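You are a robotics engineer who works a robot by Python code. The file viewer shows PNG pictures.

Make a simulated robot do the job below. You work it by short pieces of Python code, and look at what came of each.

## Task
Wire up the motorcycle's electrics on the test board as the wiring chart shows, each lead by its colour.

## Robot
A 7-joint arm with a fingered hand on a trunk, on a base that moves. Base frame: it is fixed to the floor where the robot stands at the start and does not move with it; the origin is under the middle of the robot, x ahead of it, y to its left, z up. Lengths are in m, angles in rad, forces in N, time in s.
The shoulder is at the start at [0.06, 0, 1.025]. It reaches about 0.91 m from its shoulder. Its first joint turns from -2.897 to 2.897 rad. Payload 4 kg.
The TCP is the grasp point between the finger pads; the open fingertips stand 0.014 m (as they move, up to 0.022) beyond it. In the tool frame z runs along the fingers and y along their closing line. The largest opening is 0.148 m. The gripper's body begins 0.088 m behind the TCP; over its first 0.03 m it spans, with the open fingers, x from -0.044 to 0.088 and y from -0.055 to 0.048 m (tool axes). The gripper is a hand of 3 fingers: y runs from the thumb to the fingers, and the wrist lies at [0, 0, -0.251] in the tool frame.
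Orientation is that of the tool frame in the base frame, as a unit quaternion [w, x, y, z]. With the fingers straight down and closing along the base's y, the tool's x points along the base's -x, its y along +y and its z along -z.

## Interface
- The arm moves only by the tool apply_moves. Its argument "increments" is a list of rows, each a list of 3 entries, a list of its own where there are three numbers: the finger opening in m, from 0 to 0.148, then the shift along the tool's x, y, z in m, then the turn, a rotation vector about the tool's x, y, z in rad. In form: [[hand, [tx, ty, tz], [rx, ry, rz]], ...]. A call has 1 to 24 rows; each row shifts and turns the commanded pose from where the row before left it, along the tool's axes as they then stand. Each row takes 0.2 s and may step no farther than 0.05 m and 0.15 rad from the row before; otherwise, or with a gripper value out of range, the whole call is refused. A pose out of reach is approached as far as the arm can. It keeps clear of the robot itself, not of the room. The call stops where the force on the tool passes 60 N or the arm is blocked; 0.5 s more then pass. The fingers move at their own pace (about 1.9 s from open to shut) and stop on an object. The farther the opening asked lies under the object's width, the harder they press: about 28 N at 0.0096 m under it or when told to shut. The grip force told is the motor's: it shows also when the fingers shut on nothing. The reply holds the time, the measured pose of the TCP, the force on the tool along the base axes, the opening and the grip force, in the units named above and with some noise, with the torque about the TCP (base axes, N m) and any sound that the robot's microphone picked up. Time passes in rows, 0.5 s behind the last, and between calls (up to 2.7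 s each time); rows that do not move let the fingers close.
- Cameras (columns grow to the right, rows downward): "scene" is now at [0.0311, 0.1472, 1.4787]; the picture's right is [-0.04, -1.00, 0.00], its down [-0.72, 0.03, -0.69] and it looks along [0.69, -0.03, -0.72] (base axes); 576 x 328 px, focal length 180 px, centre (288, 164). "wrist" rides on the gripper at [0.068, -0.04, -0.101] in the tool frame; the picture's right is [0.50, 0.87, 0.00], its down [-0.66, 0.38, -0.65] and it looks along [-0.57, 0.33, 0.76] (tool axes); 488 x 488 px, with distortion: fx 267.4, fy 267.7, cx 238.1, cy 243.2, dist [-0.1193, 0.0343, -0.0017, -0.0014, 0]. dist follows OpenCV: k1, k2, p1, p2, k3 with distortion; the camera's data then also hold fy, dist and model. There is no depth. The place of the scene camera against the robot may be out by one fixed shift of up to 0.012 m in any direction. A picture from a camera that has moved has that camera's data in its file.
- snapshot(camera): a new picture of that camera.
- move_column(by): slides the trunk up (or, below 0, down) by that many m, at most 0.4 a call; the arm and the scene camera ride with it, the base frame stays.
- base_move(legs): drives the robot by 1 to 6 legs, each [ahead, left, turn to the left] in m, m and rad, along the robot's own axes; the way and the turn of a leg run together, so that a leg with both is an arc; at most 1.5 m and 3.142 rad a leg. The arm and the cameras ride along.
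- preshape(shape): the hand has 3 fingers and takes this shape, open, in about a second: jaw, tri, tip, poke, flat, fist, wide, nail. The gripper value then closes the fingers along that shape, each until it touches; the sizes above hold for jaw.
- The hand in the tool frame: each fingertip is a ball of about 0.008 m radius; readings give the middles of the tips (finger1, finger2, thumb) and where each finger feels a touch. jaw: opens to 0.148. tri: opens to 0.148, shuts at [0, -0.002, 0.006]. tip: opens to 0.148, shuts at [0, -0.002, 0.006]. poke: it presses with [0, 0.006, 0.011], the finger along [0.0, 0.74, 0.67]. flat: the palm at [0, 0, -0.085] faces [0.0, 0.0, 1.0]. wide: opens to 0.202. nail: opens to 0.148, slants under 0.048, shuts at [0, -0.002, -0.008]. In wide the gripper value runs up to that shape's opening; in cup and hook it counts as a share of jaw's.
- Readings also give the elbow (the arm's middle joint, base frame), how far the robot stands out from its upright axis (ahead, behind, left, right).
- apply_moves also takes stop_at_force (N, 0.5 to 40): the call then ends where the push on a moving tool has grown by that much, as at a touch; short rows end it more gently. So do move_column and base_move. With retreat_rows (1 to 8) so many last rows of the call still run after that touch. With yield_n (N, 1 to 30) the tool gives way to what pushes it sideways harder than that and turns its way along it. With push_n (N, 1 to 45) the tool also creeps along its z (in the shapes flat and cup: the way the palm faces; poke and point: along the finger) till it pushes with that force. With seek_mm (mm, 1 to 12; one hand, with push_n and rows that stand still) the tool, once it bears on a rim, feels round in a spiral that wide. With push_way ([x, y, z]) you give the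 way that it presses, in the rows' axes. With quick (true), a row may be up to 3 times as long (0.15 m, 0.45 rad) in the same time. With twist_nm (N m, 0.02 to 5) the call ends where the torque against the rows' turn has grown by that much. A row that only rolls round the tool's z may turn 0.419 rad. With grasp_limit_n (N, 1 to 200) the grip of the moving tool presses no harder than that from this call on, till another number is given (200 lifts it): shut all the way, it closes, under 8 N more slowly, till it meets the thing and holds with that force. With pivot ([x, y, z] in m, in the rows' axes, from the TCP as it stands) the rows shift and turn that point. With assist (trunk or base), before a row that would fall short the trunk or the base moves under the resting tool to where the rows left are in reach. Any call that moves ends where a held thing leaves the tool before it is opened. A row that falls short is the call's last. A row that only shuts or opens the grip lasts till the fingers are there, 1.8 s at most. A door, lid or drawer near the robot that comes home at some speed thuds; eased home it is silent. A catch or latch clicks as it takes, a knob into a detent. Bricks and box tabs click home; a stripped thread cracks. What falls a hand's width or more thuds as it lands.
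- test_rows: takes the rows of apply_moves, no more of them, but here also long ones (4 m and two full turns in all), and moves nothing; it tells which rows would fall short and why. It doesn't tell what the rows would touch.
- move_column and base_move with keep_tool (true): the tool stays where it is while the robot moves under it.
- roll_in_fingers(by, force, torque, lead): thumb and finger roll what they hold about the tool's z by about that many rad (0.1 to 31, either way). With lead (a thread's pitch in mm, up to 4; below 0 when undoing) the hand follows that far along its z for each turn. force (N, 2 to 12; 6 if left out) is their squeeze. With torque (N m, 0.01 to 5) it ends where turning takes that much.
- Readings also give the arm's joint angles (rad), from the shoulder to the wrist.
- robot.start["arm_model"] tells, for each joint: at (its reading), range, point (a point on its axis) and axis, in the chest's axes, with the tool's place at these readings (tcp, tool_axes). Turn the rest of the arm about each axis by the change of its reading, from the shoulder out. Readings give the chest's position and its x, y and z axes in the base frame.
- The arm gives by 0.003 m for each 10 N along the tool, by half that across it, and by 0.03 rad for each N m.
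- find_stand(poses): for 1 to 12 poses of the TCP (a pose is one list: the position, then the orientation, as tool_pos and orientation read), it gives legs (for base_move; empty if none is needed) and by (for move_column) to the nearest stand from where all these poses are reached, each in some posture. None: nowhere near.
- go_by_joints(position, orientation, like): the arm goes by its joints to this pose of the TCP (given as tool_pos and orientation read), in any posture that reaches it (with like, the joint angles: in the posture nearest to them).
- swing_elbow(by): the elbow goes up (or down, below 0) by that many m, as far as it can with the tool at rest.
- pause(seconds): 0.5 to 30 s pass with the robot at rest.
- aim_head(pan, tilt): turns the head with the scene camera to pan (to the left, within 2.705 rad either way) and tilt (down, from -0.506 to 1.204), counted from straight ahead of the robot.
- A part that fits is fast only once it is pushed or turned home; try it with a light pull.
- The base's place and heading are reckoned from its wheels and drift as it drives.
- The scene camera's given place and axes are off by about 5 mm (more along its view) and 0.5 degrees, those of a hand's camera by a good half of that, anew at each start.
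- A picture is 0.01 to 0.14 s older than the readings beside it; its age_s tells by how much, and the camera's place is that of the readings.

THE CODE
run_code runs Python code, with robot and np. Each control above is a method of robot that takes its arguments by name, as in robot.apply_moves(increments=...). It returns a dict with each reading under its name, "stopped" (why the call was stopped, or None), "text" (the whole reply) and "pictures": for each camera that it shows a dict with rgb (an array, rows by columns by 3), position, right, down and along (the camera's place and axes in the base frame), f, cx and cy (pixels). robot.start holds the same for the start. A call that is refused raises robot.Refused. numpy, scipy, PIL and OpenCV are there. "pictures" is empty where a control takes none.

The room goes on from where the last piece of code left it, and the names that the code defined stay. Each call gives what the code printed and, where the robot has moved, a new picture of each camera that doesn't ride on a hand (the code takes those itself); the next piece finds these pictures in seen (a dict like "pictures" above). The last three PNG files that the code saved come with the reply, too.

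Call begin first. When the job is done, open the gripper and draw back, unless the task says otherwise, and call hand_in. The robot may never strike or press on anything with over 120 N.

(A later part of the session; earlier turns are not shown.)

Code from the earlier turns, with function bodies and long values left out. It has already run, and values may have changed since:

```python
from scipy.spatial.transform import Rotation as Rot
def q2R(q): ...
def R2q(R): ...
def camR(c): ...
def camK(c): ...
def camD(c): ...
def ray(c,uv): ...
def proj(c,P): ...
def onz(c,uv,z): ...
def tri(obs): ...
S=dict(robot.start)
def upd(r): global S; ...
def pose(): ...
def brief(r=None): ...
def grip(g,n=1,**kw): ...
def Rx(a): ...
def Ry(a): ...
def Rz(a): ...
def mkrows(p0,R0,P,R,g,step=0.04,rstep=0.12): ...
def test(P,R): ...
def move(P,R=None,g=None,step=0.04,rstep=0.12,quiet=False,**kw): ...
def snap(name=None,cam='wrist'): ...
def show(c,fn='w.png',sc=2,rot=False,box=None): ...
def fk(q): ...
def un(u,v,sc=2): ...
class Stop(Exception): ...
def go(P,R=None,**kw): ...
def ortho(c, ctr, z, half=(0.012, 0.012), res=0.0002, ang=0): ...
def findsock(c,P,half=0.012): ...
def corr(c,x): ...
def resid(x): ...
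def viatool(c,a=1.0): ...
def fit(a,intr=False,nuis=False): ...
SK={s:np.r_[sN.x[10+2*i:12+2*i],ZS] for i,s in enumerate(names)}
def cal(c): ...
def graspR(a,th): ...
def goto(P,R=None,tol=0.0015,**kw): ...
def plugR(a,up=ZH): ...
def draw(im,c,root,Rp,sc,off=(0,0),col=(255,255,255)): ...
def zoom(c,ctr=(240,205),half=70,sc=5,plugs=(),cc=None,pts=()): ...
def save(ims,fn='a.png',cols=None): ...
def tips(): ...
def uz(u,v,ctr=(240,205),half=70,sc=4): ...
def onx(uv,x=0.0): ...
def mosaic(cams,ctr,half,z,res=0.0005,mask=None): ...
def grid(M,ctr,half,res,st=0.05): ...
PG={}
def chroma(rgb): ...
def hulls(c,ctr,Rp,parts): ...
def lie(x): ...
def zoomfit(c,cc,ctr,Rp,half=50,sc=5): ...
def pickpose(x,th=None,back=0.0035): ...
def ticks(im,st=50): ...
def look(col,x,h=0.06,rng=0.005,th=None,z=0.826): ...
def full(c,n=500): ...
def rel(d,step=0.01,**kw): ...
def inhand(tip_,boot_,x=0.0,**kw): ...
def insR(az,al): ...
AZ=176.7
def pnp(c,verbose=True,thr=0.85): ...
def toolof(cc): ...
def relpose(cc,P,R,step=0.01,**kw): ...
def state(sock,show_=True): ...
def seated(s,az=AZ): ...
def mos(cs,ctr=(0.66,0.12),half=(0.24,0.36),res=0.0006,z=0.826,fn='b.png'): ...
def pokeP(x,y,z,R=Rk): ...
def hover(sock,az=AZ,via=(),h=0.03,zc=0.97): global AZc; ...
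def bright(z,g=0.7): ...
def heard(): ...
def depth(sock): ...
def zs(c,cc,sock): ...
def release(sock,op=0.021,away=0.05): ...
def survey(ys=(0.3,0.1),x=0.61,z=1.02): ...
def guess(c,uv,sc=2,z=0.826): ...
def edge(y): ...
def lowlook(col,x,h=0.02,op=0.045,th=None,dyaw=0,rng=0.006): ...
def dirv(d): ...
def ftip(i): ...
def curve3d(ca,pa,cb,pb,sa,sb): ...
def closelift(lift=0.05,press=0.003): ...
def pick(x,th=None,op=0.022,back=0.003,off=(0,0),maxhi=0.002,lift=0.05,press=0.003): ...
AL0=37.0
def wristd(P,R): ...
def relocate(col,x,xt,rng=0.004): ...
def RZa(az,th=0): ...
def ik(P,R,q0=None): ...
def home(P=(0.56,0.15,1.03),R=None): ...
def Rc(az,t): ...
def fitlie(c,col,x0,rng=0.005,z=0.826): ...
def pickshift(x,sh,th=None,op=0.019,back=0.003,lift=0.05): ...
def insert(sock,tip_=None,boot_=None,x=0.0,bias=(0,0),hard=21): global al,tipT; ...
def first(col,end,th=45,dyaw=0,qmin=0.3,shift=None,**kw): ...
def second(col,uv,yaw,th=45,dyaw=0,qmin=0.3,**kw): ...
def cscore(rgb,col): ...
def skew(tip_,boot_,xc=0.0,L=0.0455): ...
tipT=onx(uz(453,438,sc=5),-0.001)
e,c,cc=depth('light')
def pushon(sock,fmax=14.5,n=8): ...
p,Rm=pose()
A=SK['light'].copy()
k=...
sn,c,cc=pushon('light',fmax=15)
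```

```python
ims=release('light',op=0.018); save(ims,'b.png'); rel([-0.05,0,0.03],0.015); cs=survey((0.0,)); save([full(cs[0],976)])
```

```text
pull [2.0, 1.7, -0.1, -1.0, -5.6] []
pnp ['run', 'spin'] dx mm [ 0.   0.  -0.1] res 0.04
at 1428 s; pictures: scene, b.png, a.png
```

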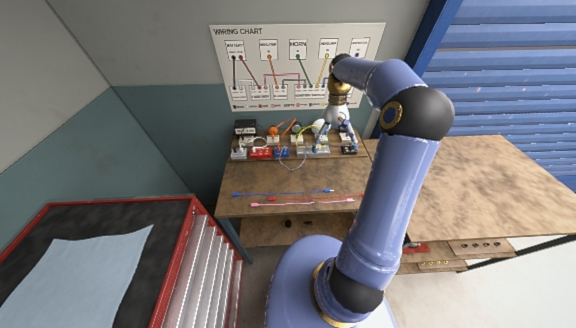

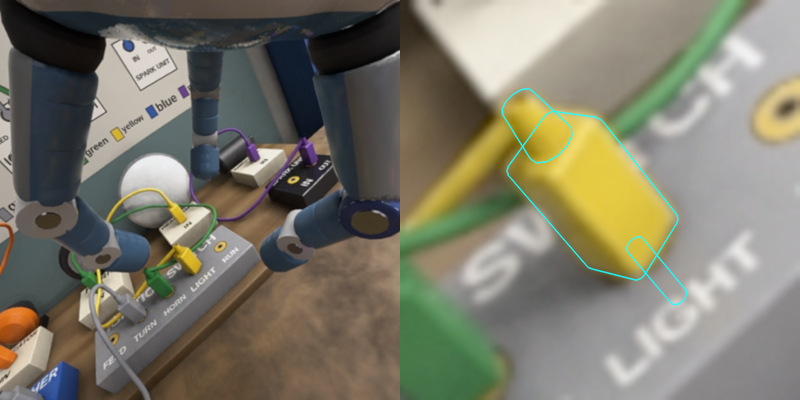

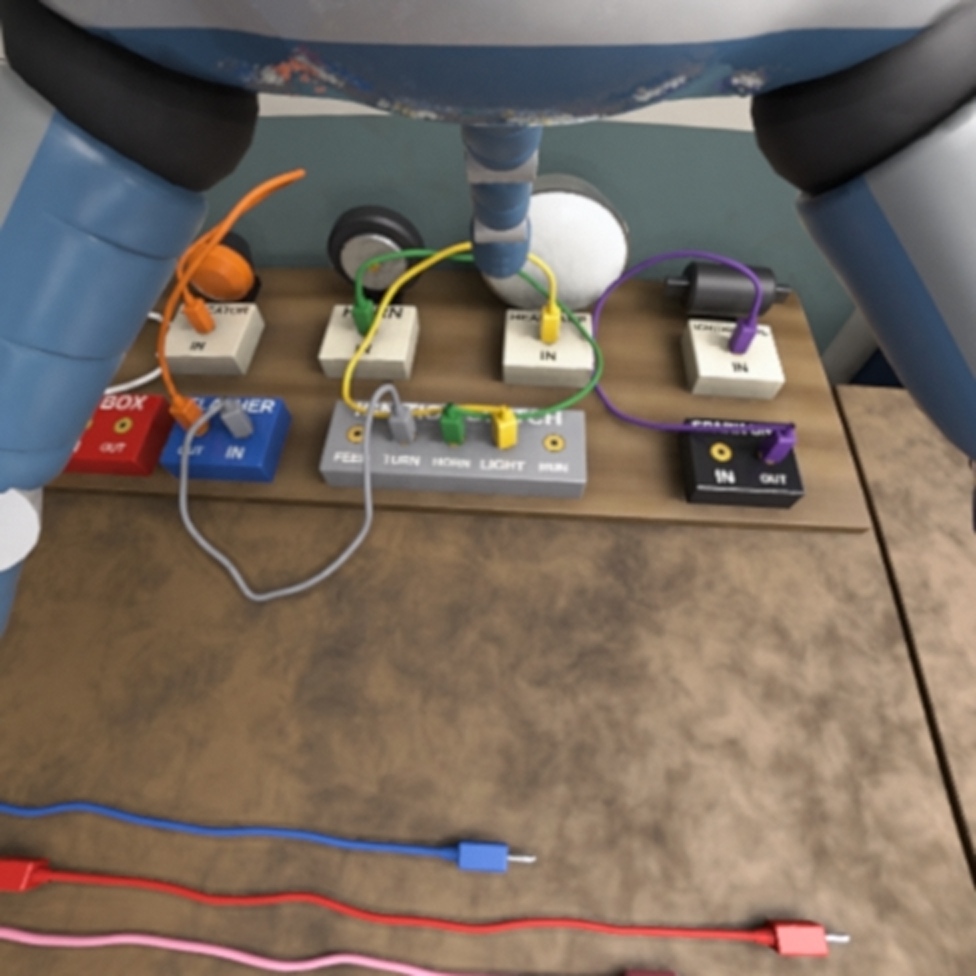

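```python
print(guess(cs[0],(483,857)),guess(cs[0],(483,927)),guess(cs[0],(400,922)),PG['blueR']); first('blue','R',qmin=0.45,op=0.023)
```

```text
[np.float64(0.5174104571409692), np.float64(0.008368841433517587)] [np.float64(0.4880146995038385), np.float64(0.008224396399165062)] [np.float64(0.4896049168537807), np.float64(0.047467022520693285)] [0.519, 0.008999999999999952, np.float64(-1.6231562043547265)]
fit blue [0.5192 0.0092] yaw -92.2 q 0.87
fit blue [0.5188 0.0079] yaw -92.6 q 0.94 None [-0.01, 0.21, 0.12]
down: off [-0.0002  0.0002 -0.0003] touch [[0.0125, 0.0119, 0.0148], [-0.013, 0.0125, 0.0146], None] True
w 0.0123 ff 11.7 tips [[0.0109, 0.0036, 0.0042], [-0.0112, 0.0042, 0.0038], [-0.0003, -0.0068, 0.0017]] touch [[0.0057, 0.0042, 0.0039], [-0.006, 0.0042, 0.0042], [0.0005, -0.0021, 0.0066]] F [1.0, 0.5, 0.2]
at 1447 s; pictures: scene, b.png
```

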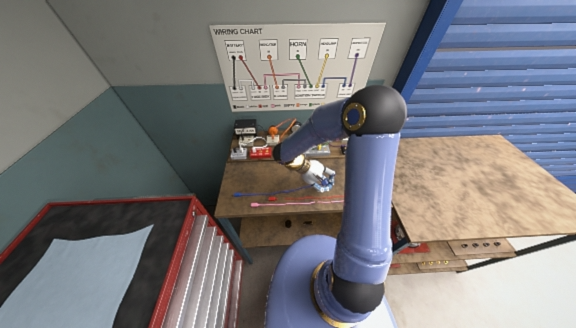

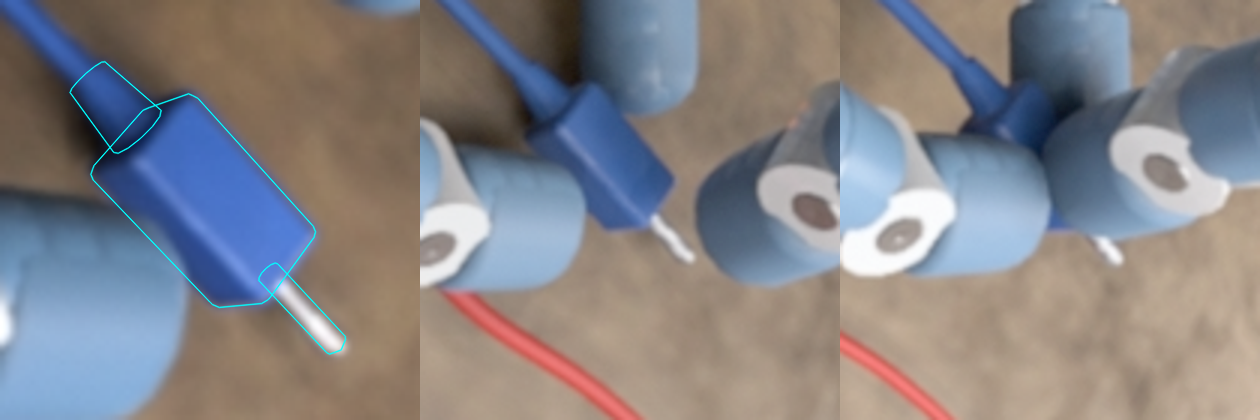

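```python
p,Rm=pose(); go([0.555,-0.10,0.87],Rm,step=0.015,quiet=True); go([0.575,-0.24,0.87],Rm,step=0.015,quiet=True); tips()
c=hover('spin',az=155,via=[([0.60,-0.20,0.92],RZa(-125,10)),([0.66,-0.16,0.945],insR(175,AL0))],zc=0.94,h=0.018)
```

```text
w 0.0121 ff 12.2 tips [[0.0109, 0.0036, 0.0042], [-0.0112, 0.0042, 0.0038], [-0.0001, -0.0081, 0.0034]] touch [[0.0064, 0.0039, 0.004], [-0.0063, 0.0043, 0.0046], [0.0001, -0.0013, 0.0077]] F [-0.6, 0.4, 0.3]
w 0.0132 ff 12.0 tips [[0.0103, 0.003, 0.0037], [-0.0116, 0.0034, 0.0048], [0.0, -0.0062, 0.0014]] touch [[0.0067, 0.0033, 0.0043], [-0.0061, 0.0035, 0.0041], [-0.0004, -0.0006, 0.0044]] F [-0.1, 0.3, -0.2]
at 1460 s; pictures: scene, a.png
```

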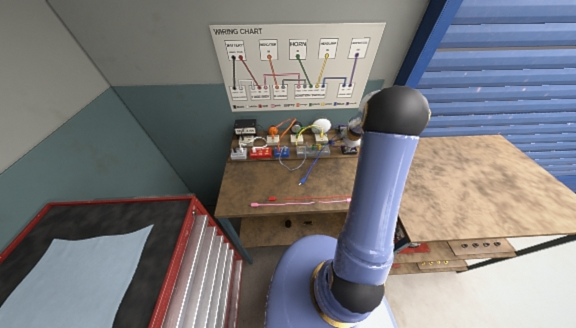

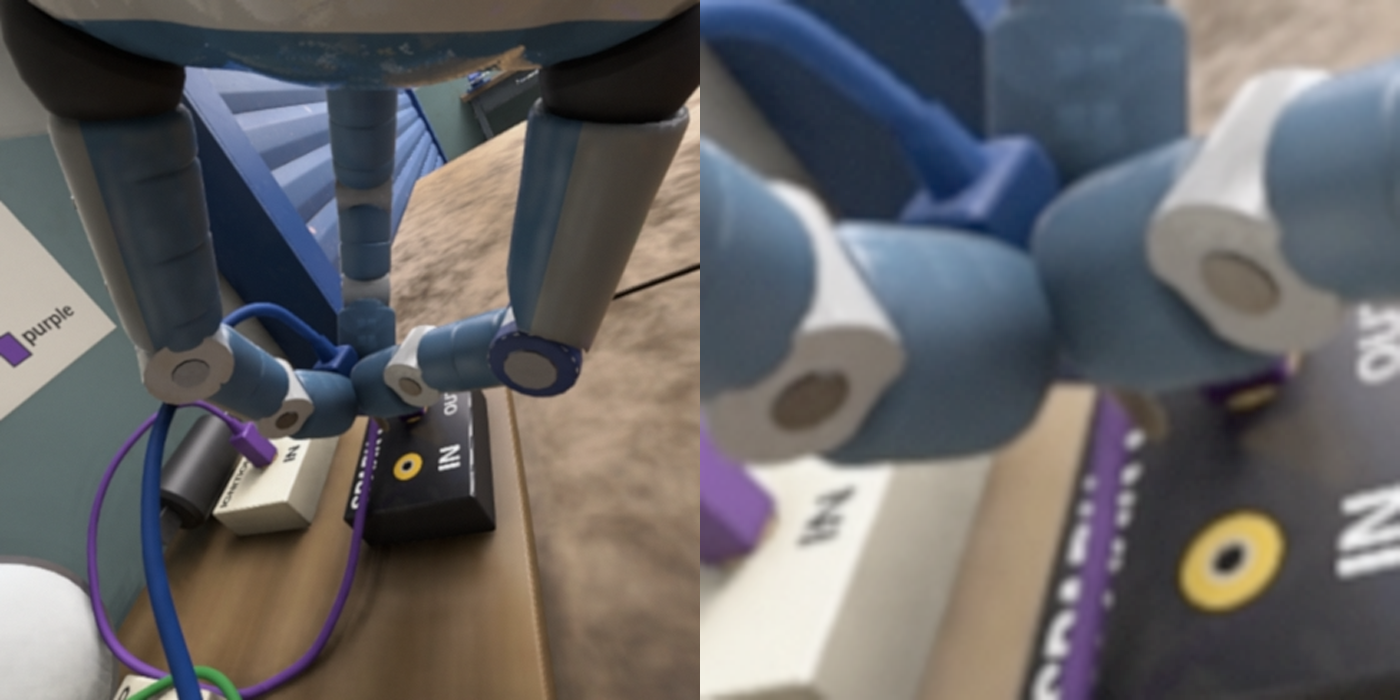

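```python
rel([-0.010,0,0],0.004); rel([0,0,-0.013],0.004); rel([0.013,0,0],0.003); rel([-0.003,0,0],0.003); c=snap(); tips(); save([full(c,700),bright(zoom(c,sc=5))],'b.png'); skew((455,432),(217,115))
```

```text
w 0.0131 ff 12.0 tips [[0.0103, 0.003, 0.0037], [-0.0116, 0.0034, 0.0048], [0.0, -0.0062, 0.0014]] touch [[0.0065, 0.0028, 0.0036], [-0.006, 0.0035, 0.004], [-0.0009, -0.0006, 0.0047]] F [0.2, 0.5, -0.9]
tip [-0.0009 -0.0116  0.0296] boot [ 0.0005  0.0146 -0.0076] al 35.1 skew -1.9
at 1464 s; pictures: scene, b.png
```

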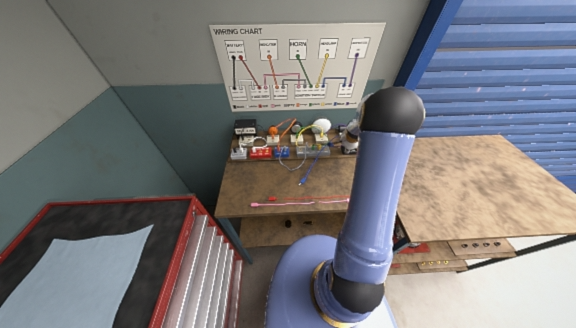

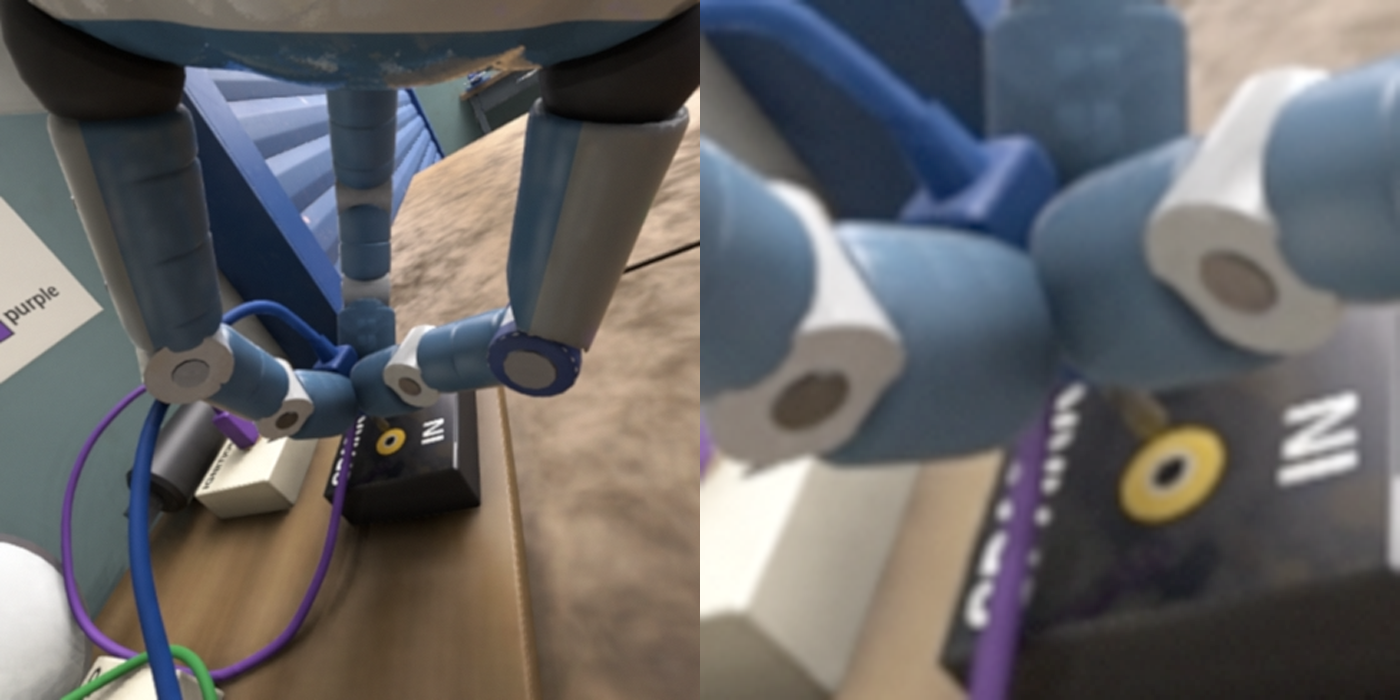

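```python
tipT,al=skew((456,433),(217,115),L=0.046)
ims=insert('spin'); ims+=release('spin',op=0.018); save(ims)
```

```text
tip [-0.0011 -0.0116  0.0301] boot [ 0.0006  0.0145 -0.0078] al 34.7 skew -2.2
no sockets seen
no sockets seen
no sockets seen
no sockets seen
no sockets seen
no sockets seen
no sockets seen
no sockets seen
no sockets seen
start [-0.5  0.4  4. ] | 3.9:0.6 | 4.2:3.5 | 7.5:2.1 | squeeze | 8.0:5.2 | 8.7:7.0 | 10.3:8.2 | 11.6:9.7 | 14.0:7.9['heard: snap'] | 15.8:8.5
end [ -1.8   0.3 -15.8] [-3.5, 1.1, 8.5]
w 0.0114 ff 21.1 tips [[0.0105, 0.0028, 0.0032], [-0.0116, 0.0034, 0.0048], [0.0003, -0.0027, 0.0011]] touch [[0.0065, 0.0031, 0.0041], [-0.0064, 0.0032, 0.0042], [-0.0003, -0.0002, 0.0045]] F [-3.5, 1.1, 8.5]
pull [2.5, -0.1, 0.8, -1.2, -3.5] []
no sockets seen
at 1482 s; pictures: scene, a.png
```

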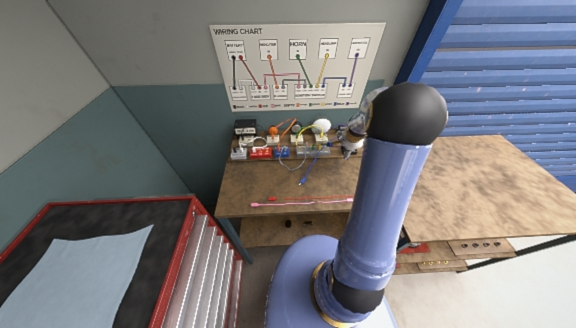

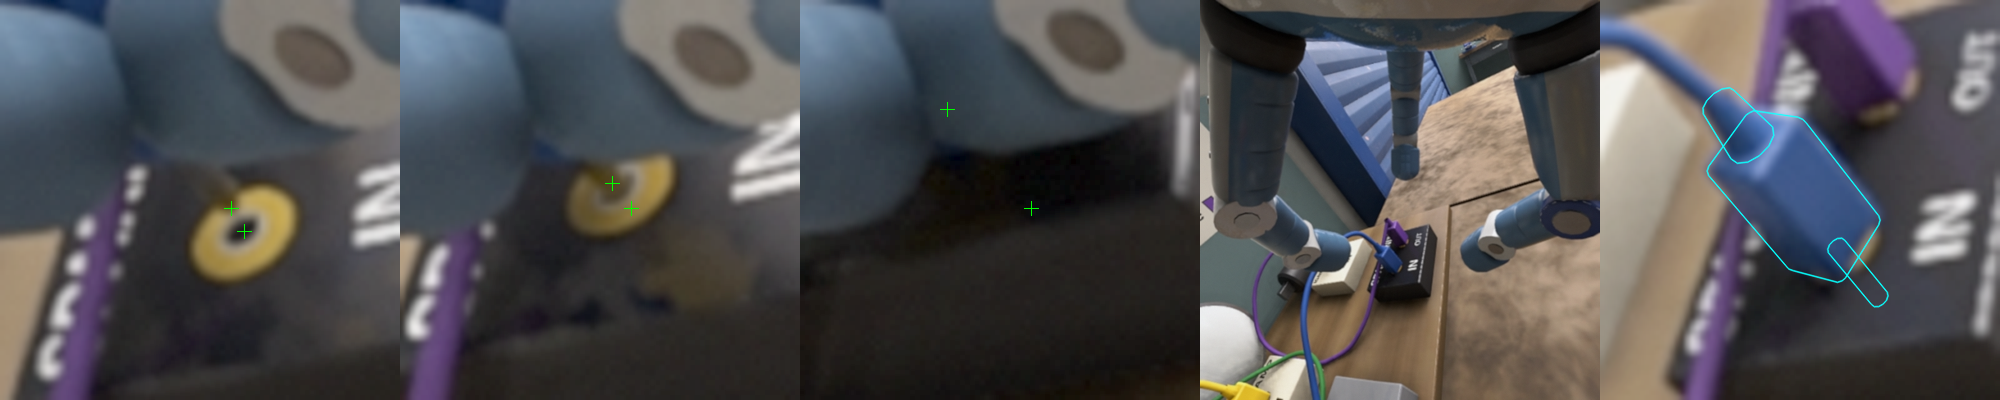

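```python
rel([0,0,0.04],0.01); cs=survey((0.05,)); save([full(cs[0],976)])
```

```text
move [0.61 0.05 1.02] err 0.0041 0.010 F [-0.6, -0.3, -0.2] w 0.0691 0.0 stop None
at 1490 s; pictures: scene, a.png
```

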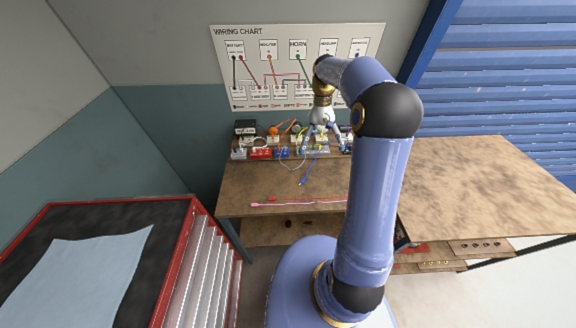

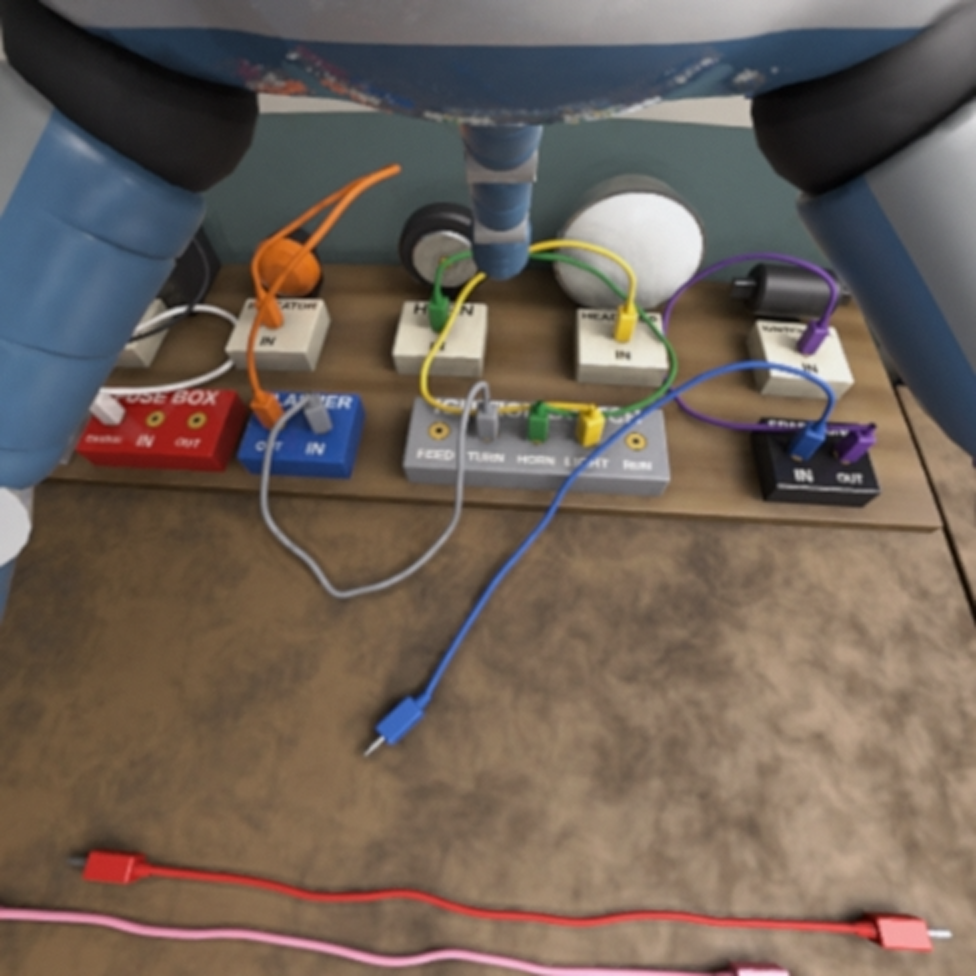

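```python
second('blue',(400,720),137)
c=hover('run',az=198,via=[([0.60,0.07,0.95],RZa(155,10)),([0.66,-0.02,0.97],insR(185,AL0))],zc=0.95,h=0.022)
```

```text
[0.5794 0.1034] 134.34067063490937 0.9749144570942477
ik (array([0.1899, 0.8773, 0.0099, 1.443 , 0.4141, 1.5104, 0.4405]), np.float64(6.430729332836921e-06)) knuckles [array([0.646, 0.097, 0.851]), array([0.584, 0.037, 0.851])]
fit blue [0.5785 0.1051] yaw 135.0 q 0.89
fit blue [0.5789 0.1042] yaw 134.3 q 0.85 None [-0.11, -0.18, -0.17]
down: off [-0.     -0.0007  0.0003] touch [[0.012, 0.0117, 0.0151], [-0.0122, 0.0126, 0.0157], None] True
w 0.0045 ff 12.1 tips [[0.0108, 0.0047, 0.006], [-0.0107, 0.0045, 0.0058], [0.0003, -0.0046, 0.0038]] touch [[0.0065, 0.0049, 0.0056], [-0.0062, 0.0053, 0.0063], [0.0005, -0.0004, 0.0071]] F [-0.2, -0.2, -0.4]
w 0.0047 ff 11.9 tips [[0.0116, 0.0041, 0.0056], [-0.0111, 0.0038, 0.0051], [0.0001, -0.0036, 0.0031]] touch [[0.0054, 0.0037, 0.0055], [-0.0057, 0.0039, 0.005], [-0.0003, 0.0012, 0.0068]] F [0.5, -0.1, 0.2]
at 1519 s; pictures: scene, b.png, a.png
```

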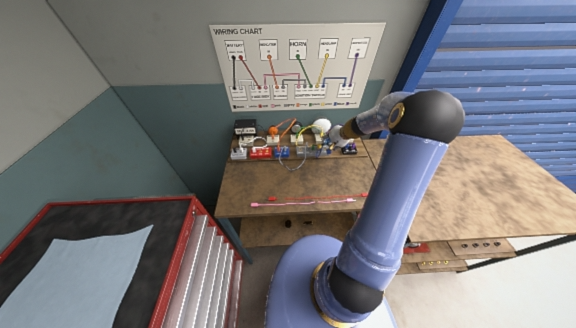

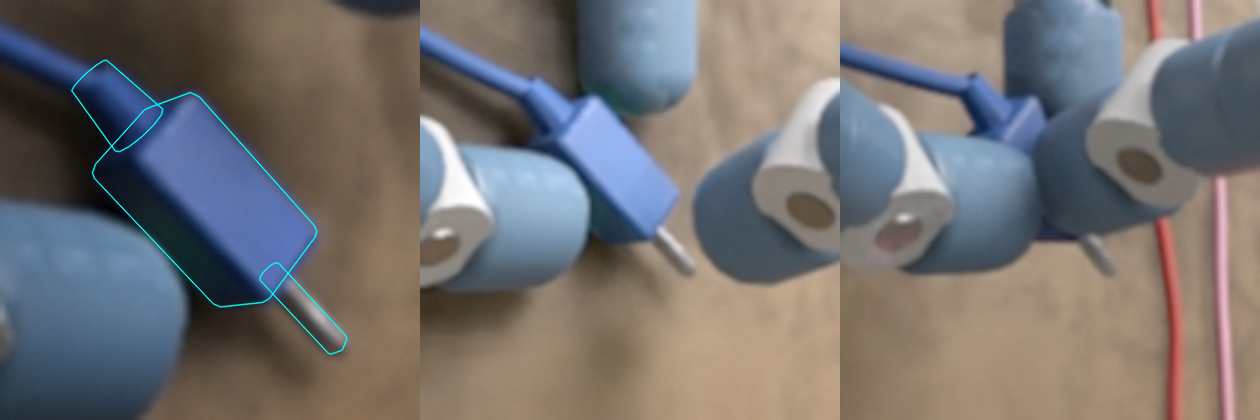

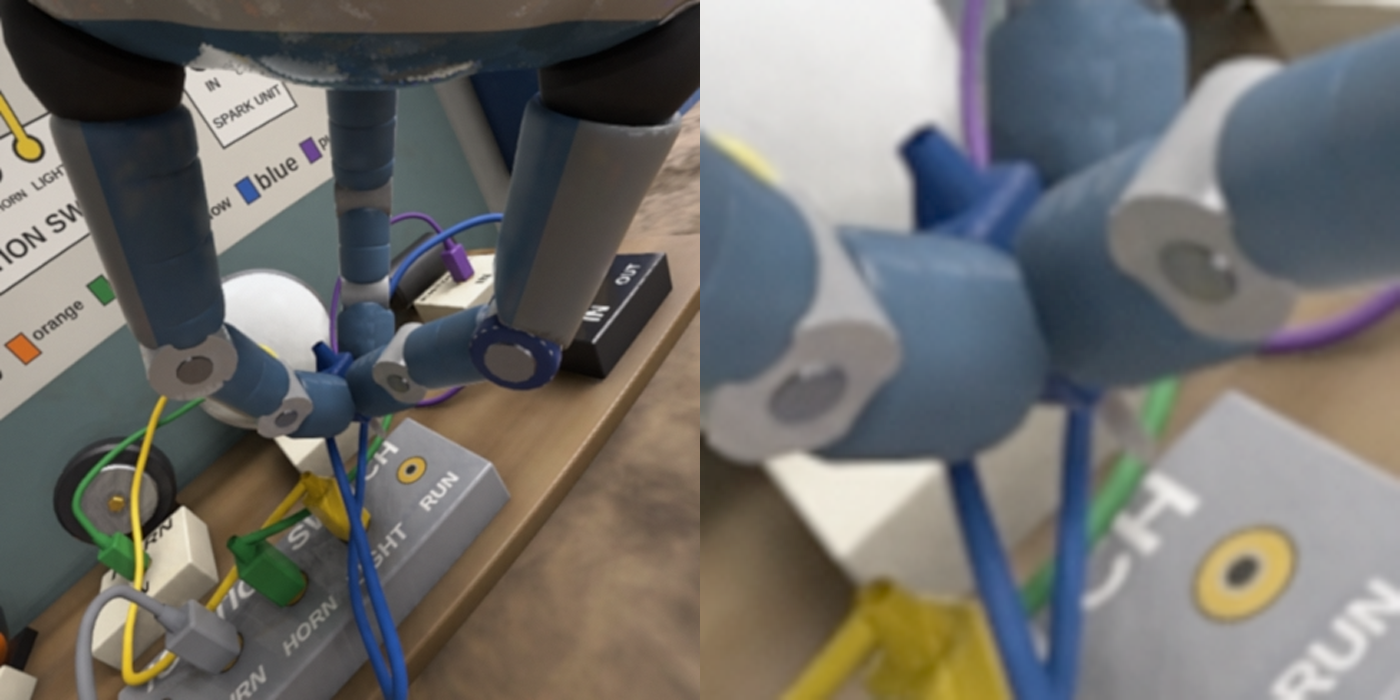

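```python
skew((443,447),(218,140),L=0.046)
rel([-0.008,-0.008,0],0.004); rel([0,0,-0.015],0.004); rel([0.010,0.010,0],0.003); rel([-0.002,-0.002,0],0.003); c=snap(); tips(); save([full(c,700),bright(zoom(c,sc=5))],'b.png')
```

```text
tip [-0.0011 -0.0103  0.0344] boot [ 0.0006  0.0147 -0.0042] al 33.0 skew -2.2
w 0.0049 ff 11.9 tips [[0.0116, 0.0041, 0.0056], [-0.0111, 0.0038, 0.0051], [0.0001, -0.0036, 0.0031]] touch [[0.0062, 0.0033, 0.0058], [-0.0065, 0.0032, 0.0053], [-0.0004, 0.0012, 0.0068]] F [0.2, -0.2, -0.3]
at 1524 s; pictures: scene, b.png
```

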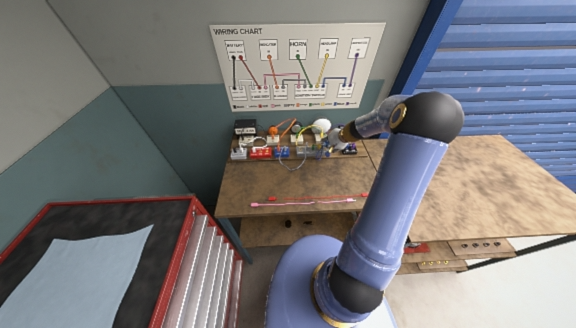

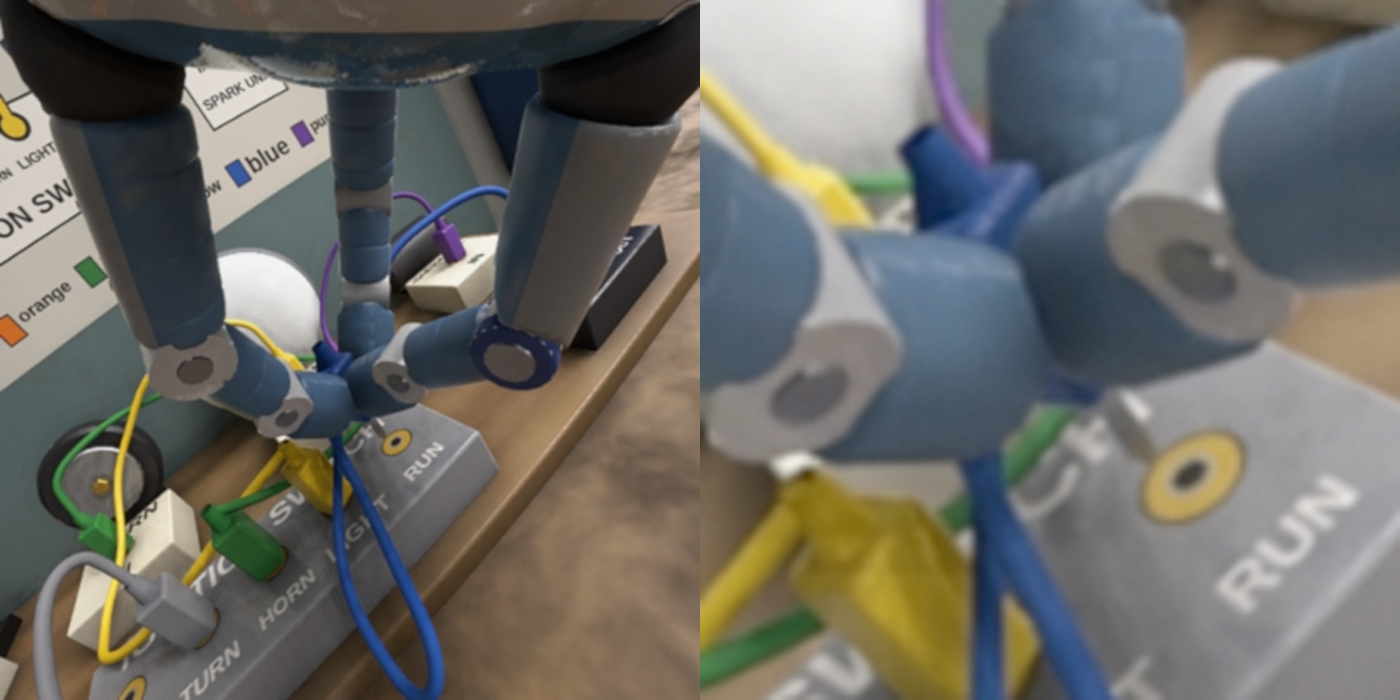

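```python
tipT,al=skew((446,452),(218,140),L=0.046)
ims=insert('run'); ims+=release('run',op=0.018); save(ims)
```

```text
tip [-0.0007 -0.0109  0.0342] boot [ 0.0004  0.0149 -0.0038] al 34.2 skew -1.3
no sockets seen
no sockets seen
start [-0.2 -0.5  2.6] | 3.0:1.2 | 4.6:2.4 | 6.5:2.6 | 8.2:3.1 | squeeze | 9.3:5.5 | 10.6:8.0 | 11.5:9.6 | 13.3:7.8 | 15.6:8.6['heard: snap']
end [ -0.7  -0.3 -15.6] [-3.3, -1.1, 8.6]
w 0.0039 ff 21.1 tips [[0.0113, 0.0045, 0.0052], [-0.0119, 0.0038, 0.005], [-0.0006, -0.0009, 0.0014]] touch [[0.0063, 0.0045, 0.0051], [-0.006, 0.0045, 0.0047], [-0.0001, 0.0026, 0.0052]] F [-3.3, -1.1, 8.6]
pull [1.8, 1.7, -2.0] []
pnp ['feed'] dx mm [0. 0. 0.] res 0.00
at 1540 s; pictures: scene, a.png
```

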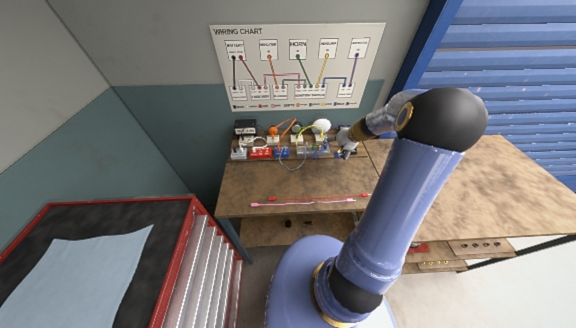

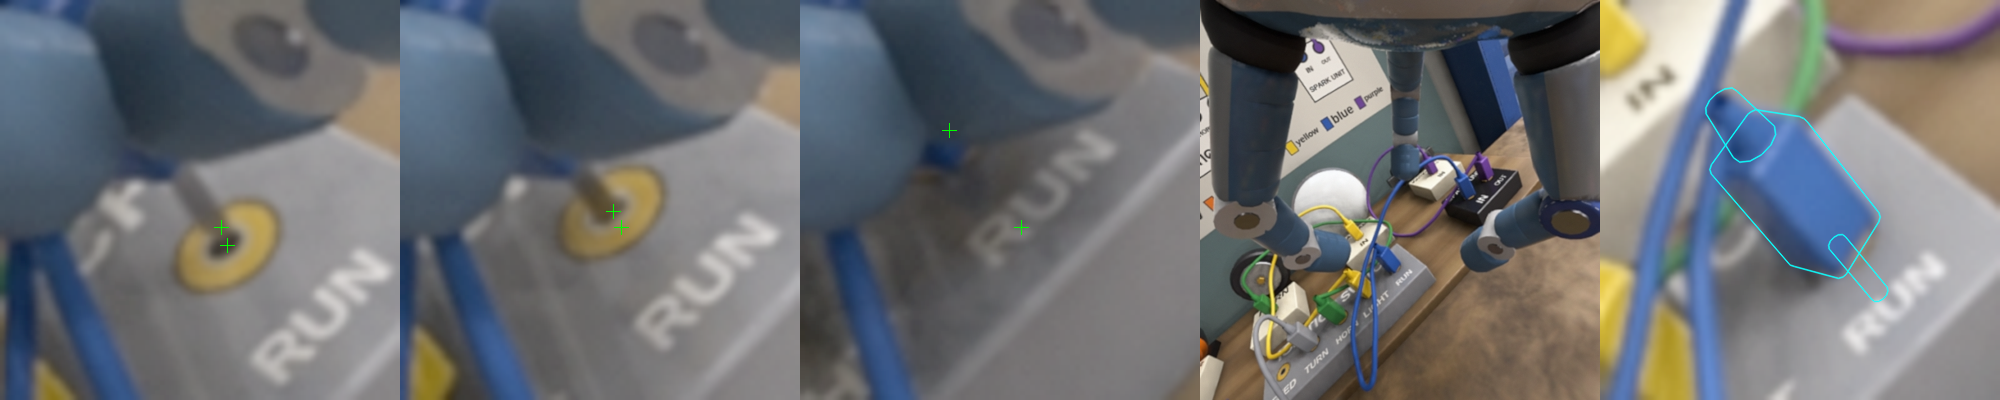

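```python
rel([-0.01,0,0.04],0.01); cs=survey((0.05,0.30)); save([full(cs[0],976),full(cs[1],976)])
```

```text
at 1549 s; pictures: scene, a.png
```

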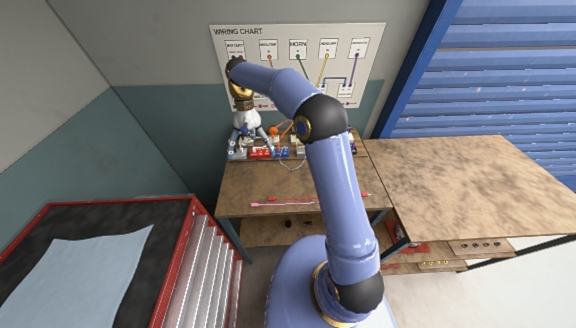

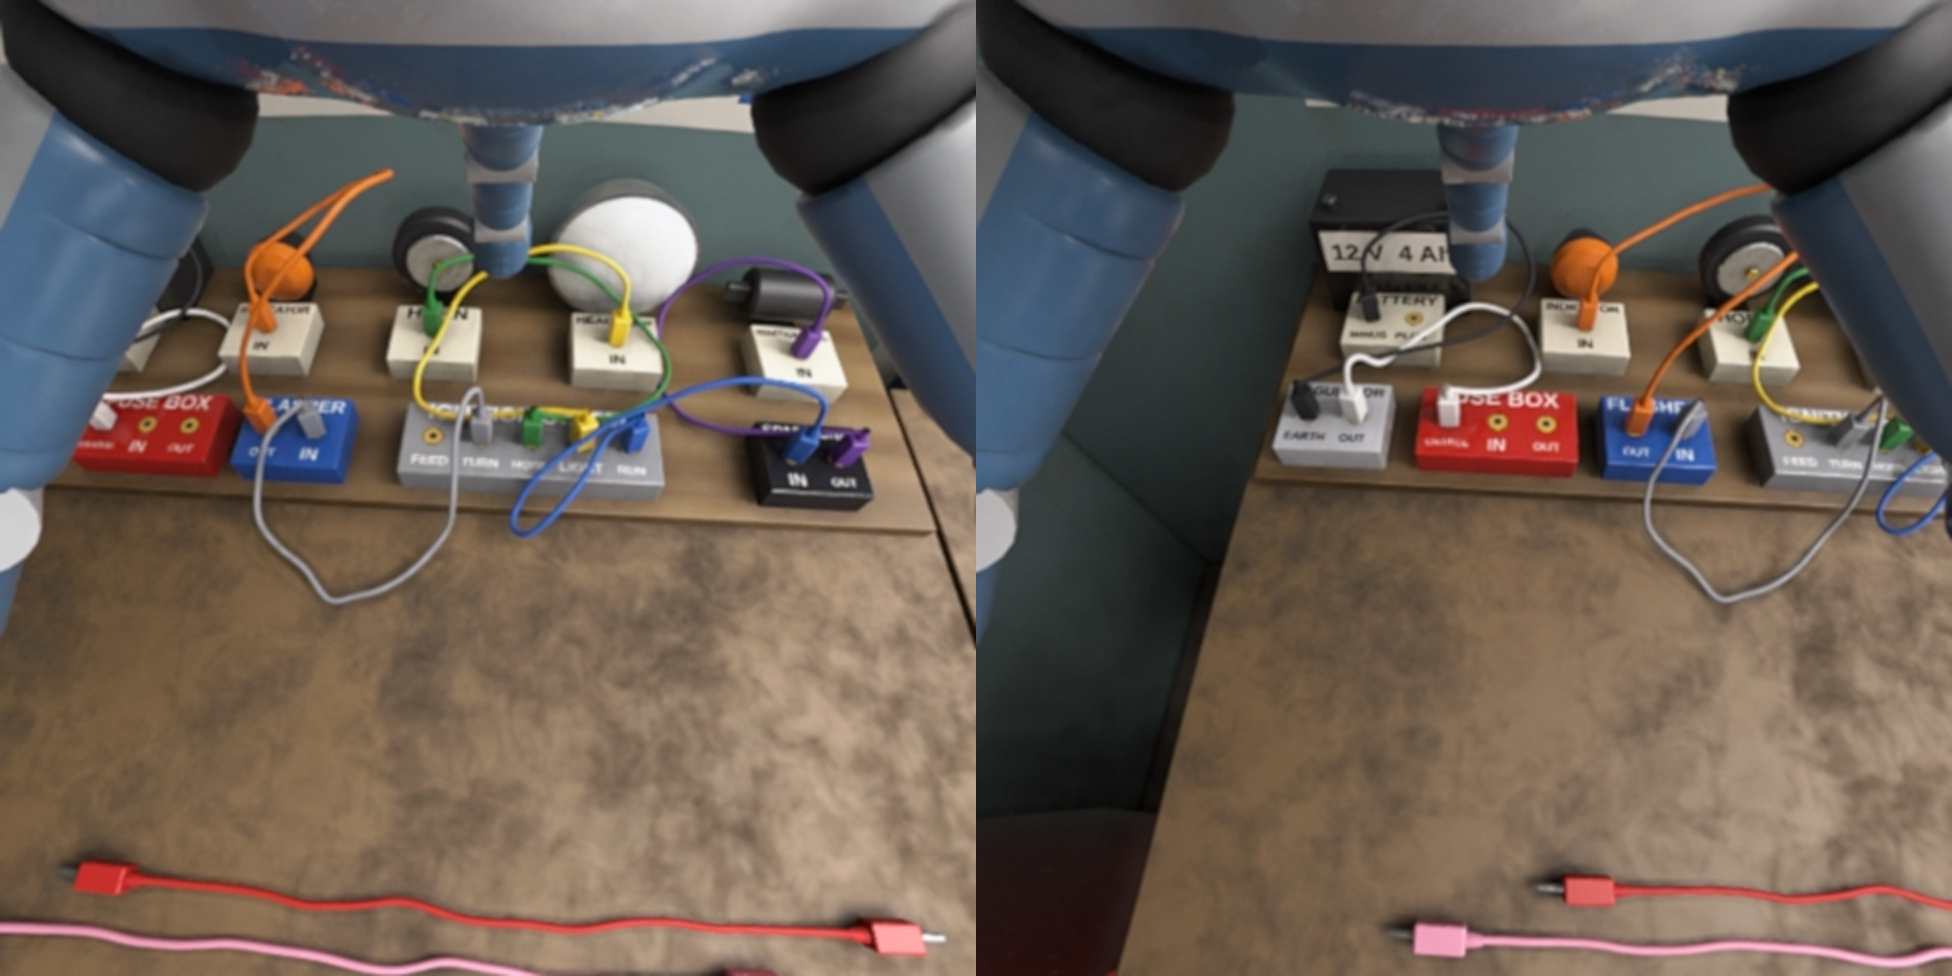

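```python
print(guess(cs[1],(614,890)),guess(cs[1],(614,948)),PG['redL'])
first('red','L',qmin=0.45,shift=(0.010,0))
```

```text
[np.float64(0.503938528575883), np.float64(0.2442999174571426)] [np.float64(0.4803495522750659), np.float64(0.24620541349605113)] [0.5045, 0.24649999999999997, np.float64(1.53588974175501)]
fit red [0.5026 0.2458] yaw 88.0 q 0.90
fit red [0.5026 0.2453] yaw 88.7 q 0.86 None [0.29, 0.12, -0.12]
down: off [-0.0006 -0.0003 -0.0033] touch [[0.0147, 0.0129, 0.0124], [-0.0113, 0.0104, 0.0132], None]
w 0.0154 ff 11.9 tips [[0.0107, 0.0028, 0.0043], [-0.0126, 0.0047, 0.0037], [0.0004, -0.0087, 0.002]] touch [[0.0054, 0.0028, 0.0036], [-0.0057, 0.0039, 0.0043], [0.0004, -0.0023, 0.0065]] F [-0.3, 0.1, -0.4]
at 1575 s; pictures: scene, b.png
```

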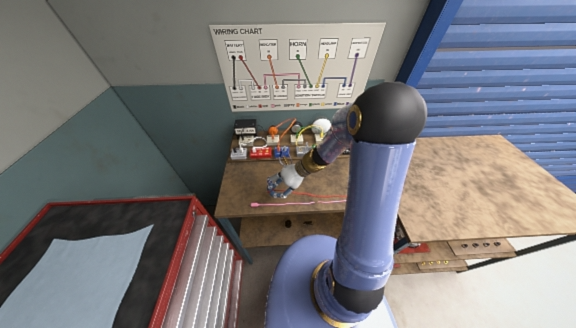

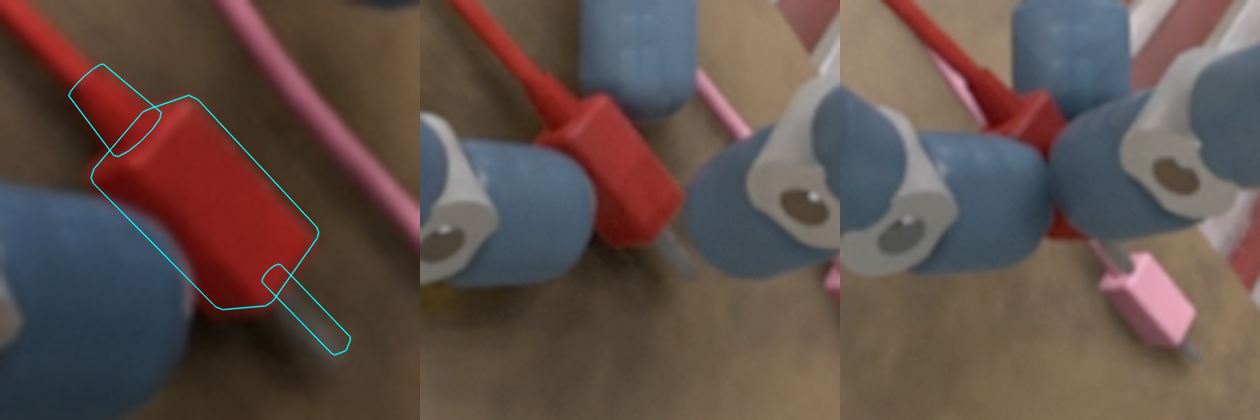

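```python
p,Rm=pose(); go([0.545,0.36,0.875],Rm,step=0.015,quiet=True); go([0.60,0.475,0.89],Rm,step=0.015,quiet=True); tips()
c=hover('plus',az=185,via=[([0.66,0.43,0.95],RZa(125,10)),([0.73,0.37,0.97],insR(178,AL0))],zc=0.97,h=0.05)
```

```text
w 0.0145 ff 12.5 tips [[0.0112, 0.0039, 0.0037], [-0.0126, 0.0047, 0.0037], [0.0004, -0.0098, 0.0029]] touch [[0.0055, 0.0046, 0.004], [-0.0056, 0.0045, 0.0041], [0.0002, -0.0024, 0.0073]] F [-0.7, 0.3, -0.4]
w 0.0133 ff 11.5 tips [[0.0106, 0.0025, 0.005], [-0.0122, 0.0032, 0.004], [0.0007, -0.006, 0.002]] touch [[0.0048, 0.0024, 0.004], [-0.0072, 0.0025, 0.0033], [0.0005, -0.0019, 0.0042]] F [-0.1, 0.9, -0.4]
at 1588 s; pictures: scene, a.png
```

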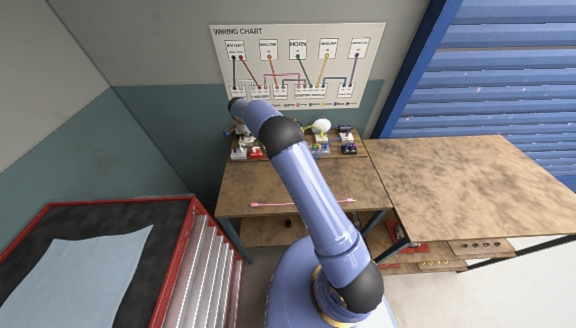

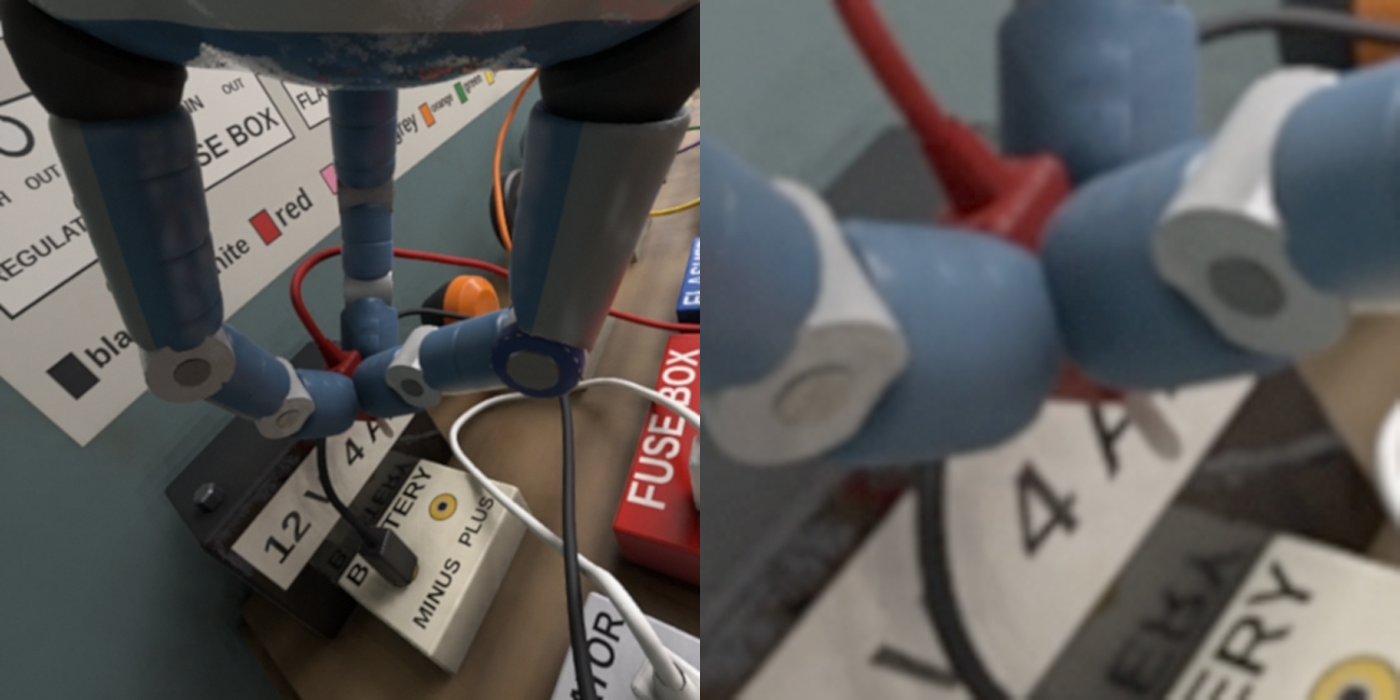

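```python
rel([-0.028,0,0],0.006); rel([0,0,-0.026],0.005); c0=snap(); print(S['force']); rel([0.024,0,-0.004],0.004); print(S['force']); rel([0.004,0,-0.010],0.003); c=snap(); tips(); save([full(c0,700),full(c,700),bright(zoom(c,sc=5))],'b.png')
```

```text
[0.2, 0.5, -0.1]
[0.0, 0.4, -0.8]
w 0.0133 ff 12.0 tips [[0.0106, 0.0025, 0.005], [-0.0122, 0.0032, 0.004], [0.0007, -0.006, 0.002]] touch [[0.0042, 0.0021, 0.0037], [-0.006, 0.0032, 0.0051], [0.0004, -0.0016, 0.0046]] F [0.2, 0.4, -0.1]
at 1594 s; pictures: scene
```

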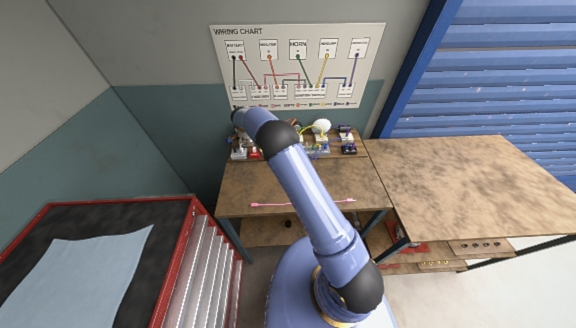

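```python
save([full(c,700),bright(zoom(c,sc=5))],'a.png')
```

```text
at 1594 s; pictures: a.png
```

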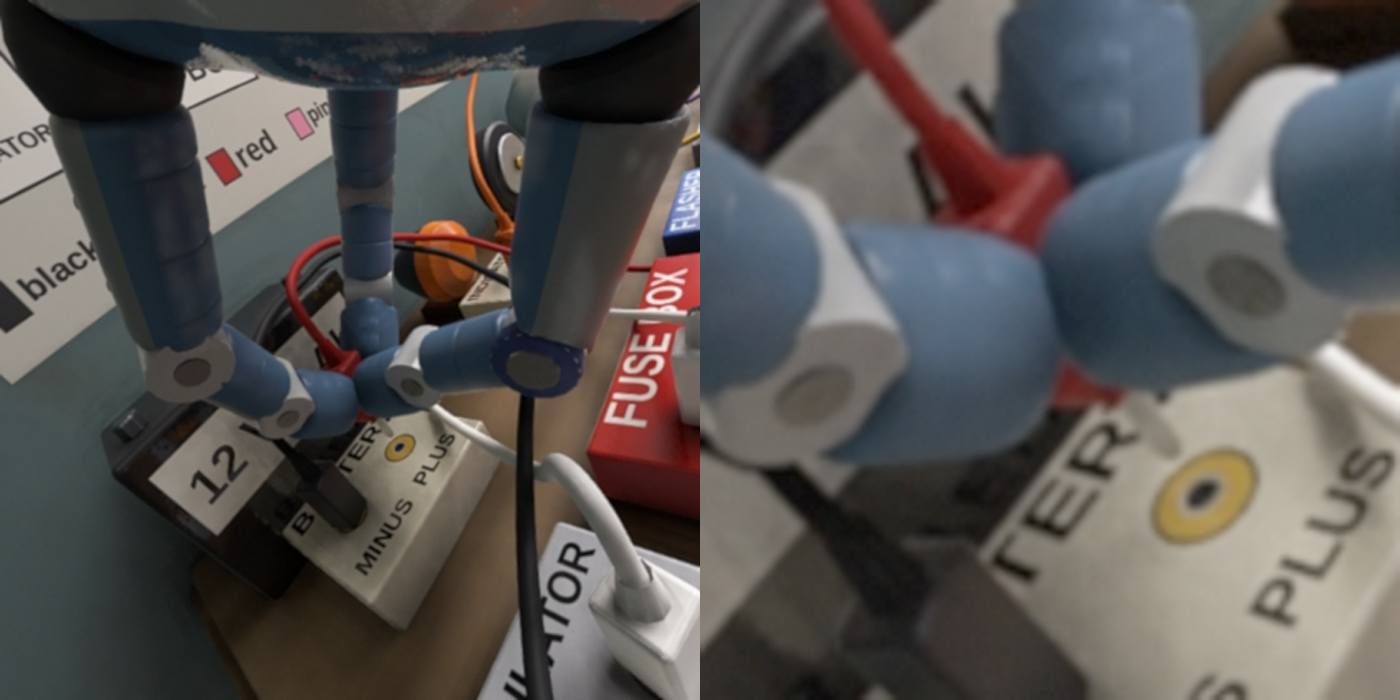

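```python
tipT,al=skew((471,452),(236,130),L=0.0457)
ims=insert('plus'); ims+=release('plus',op=0.018); save(ims)
```

```text
tip [-0.0003 -0.0139  0.0308] boot [ 0.0002  0.0129 -0.0062] al 35.9 skew -0.6
no sockets seen
no sockets seen
no sockets seen
no sockets seen
no sockets seen
no sockets seen
no sockets seen
no sockets seen
start [-0.   0.5  3.5] | 3.1:1.7 | 3.2:2.0 | 6.4:2.9 | 6.8:4.8 | squeeze | 8.0:5.7 | 10.0:8.1 | 10.5:9.3 | 10.2:11.7 | 12.5:13.1 | 13.6:13.6['heard: snap']
end [ -1.9  -0.2 -13.6] [-3.4, -0.7, 13.6]
w 0.0131 ff 21.3 tips [[0.0102, 0.0027, 0.0034], [-0.0111, 0.0029, 0.0044], [-0.0003, -0.0041, -0.0005]] touch [[0.0091, 0.0033, 0.0025], [-0.0073, 0.0035, 0.0039], [0.0002, 0.0, 0.0052]] F [-3.4, -0.7, 13.6]
pull [4.8, 2.7, 0.9, 1.0, -1.7] []
no sockets seen
at 1613 s; pictures: scene, a.png
```

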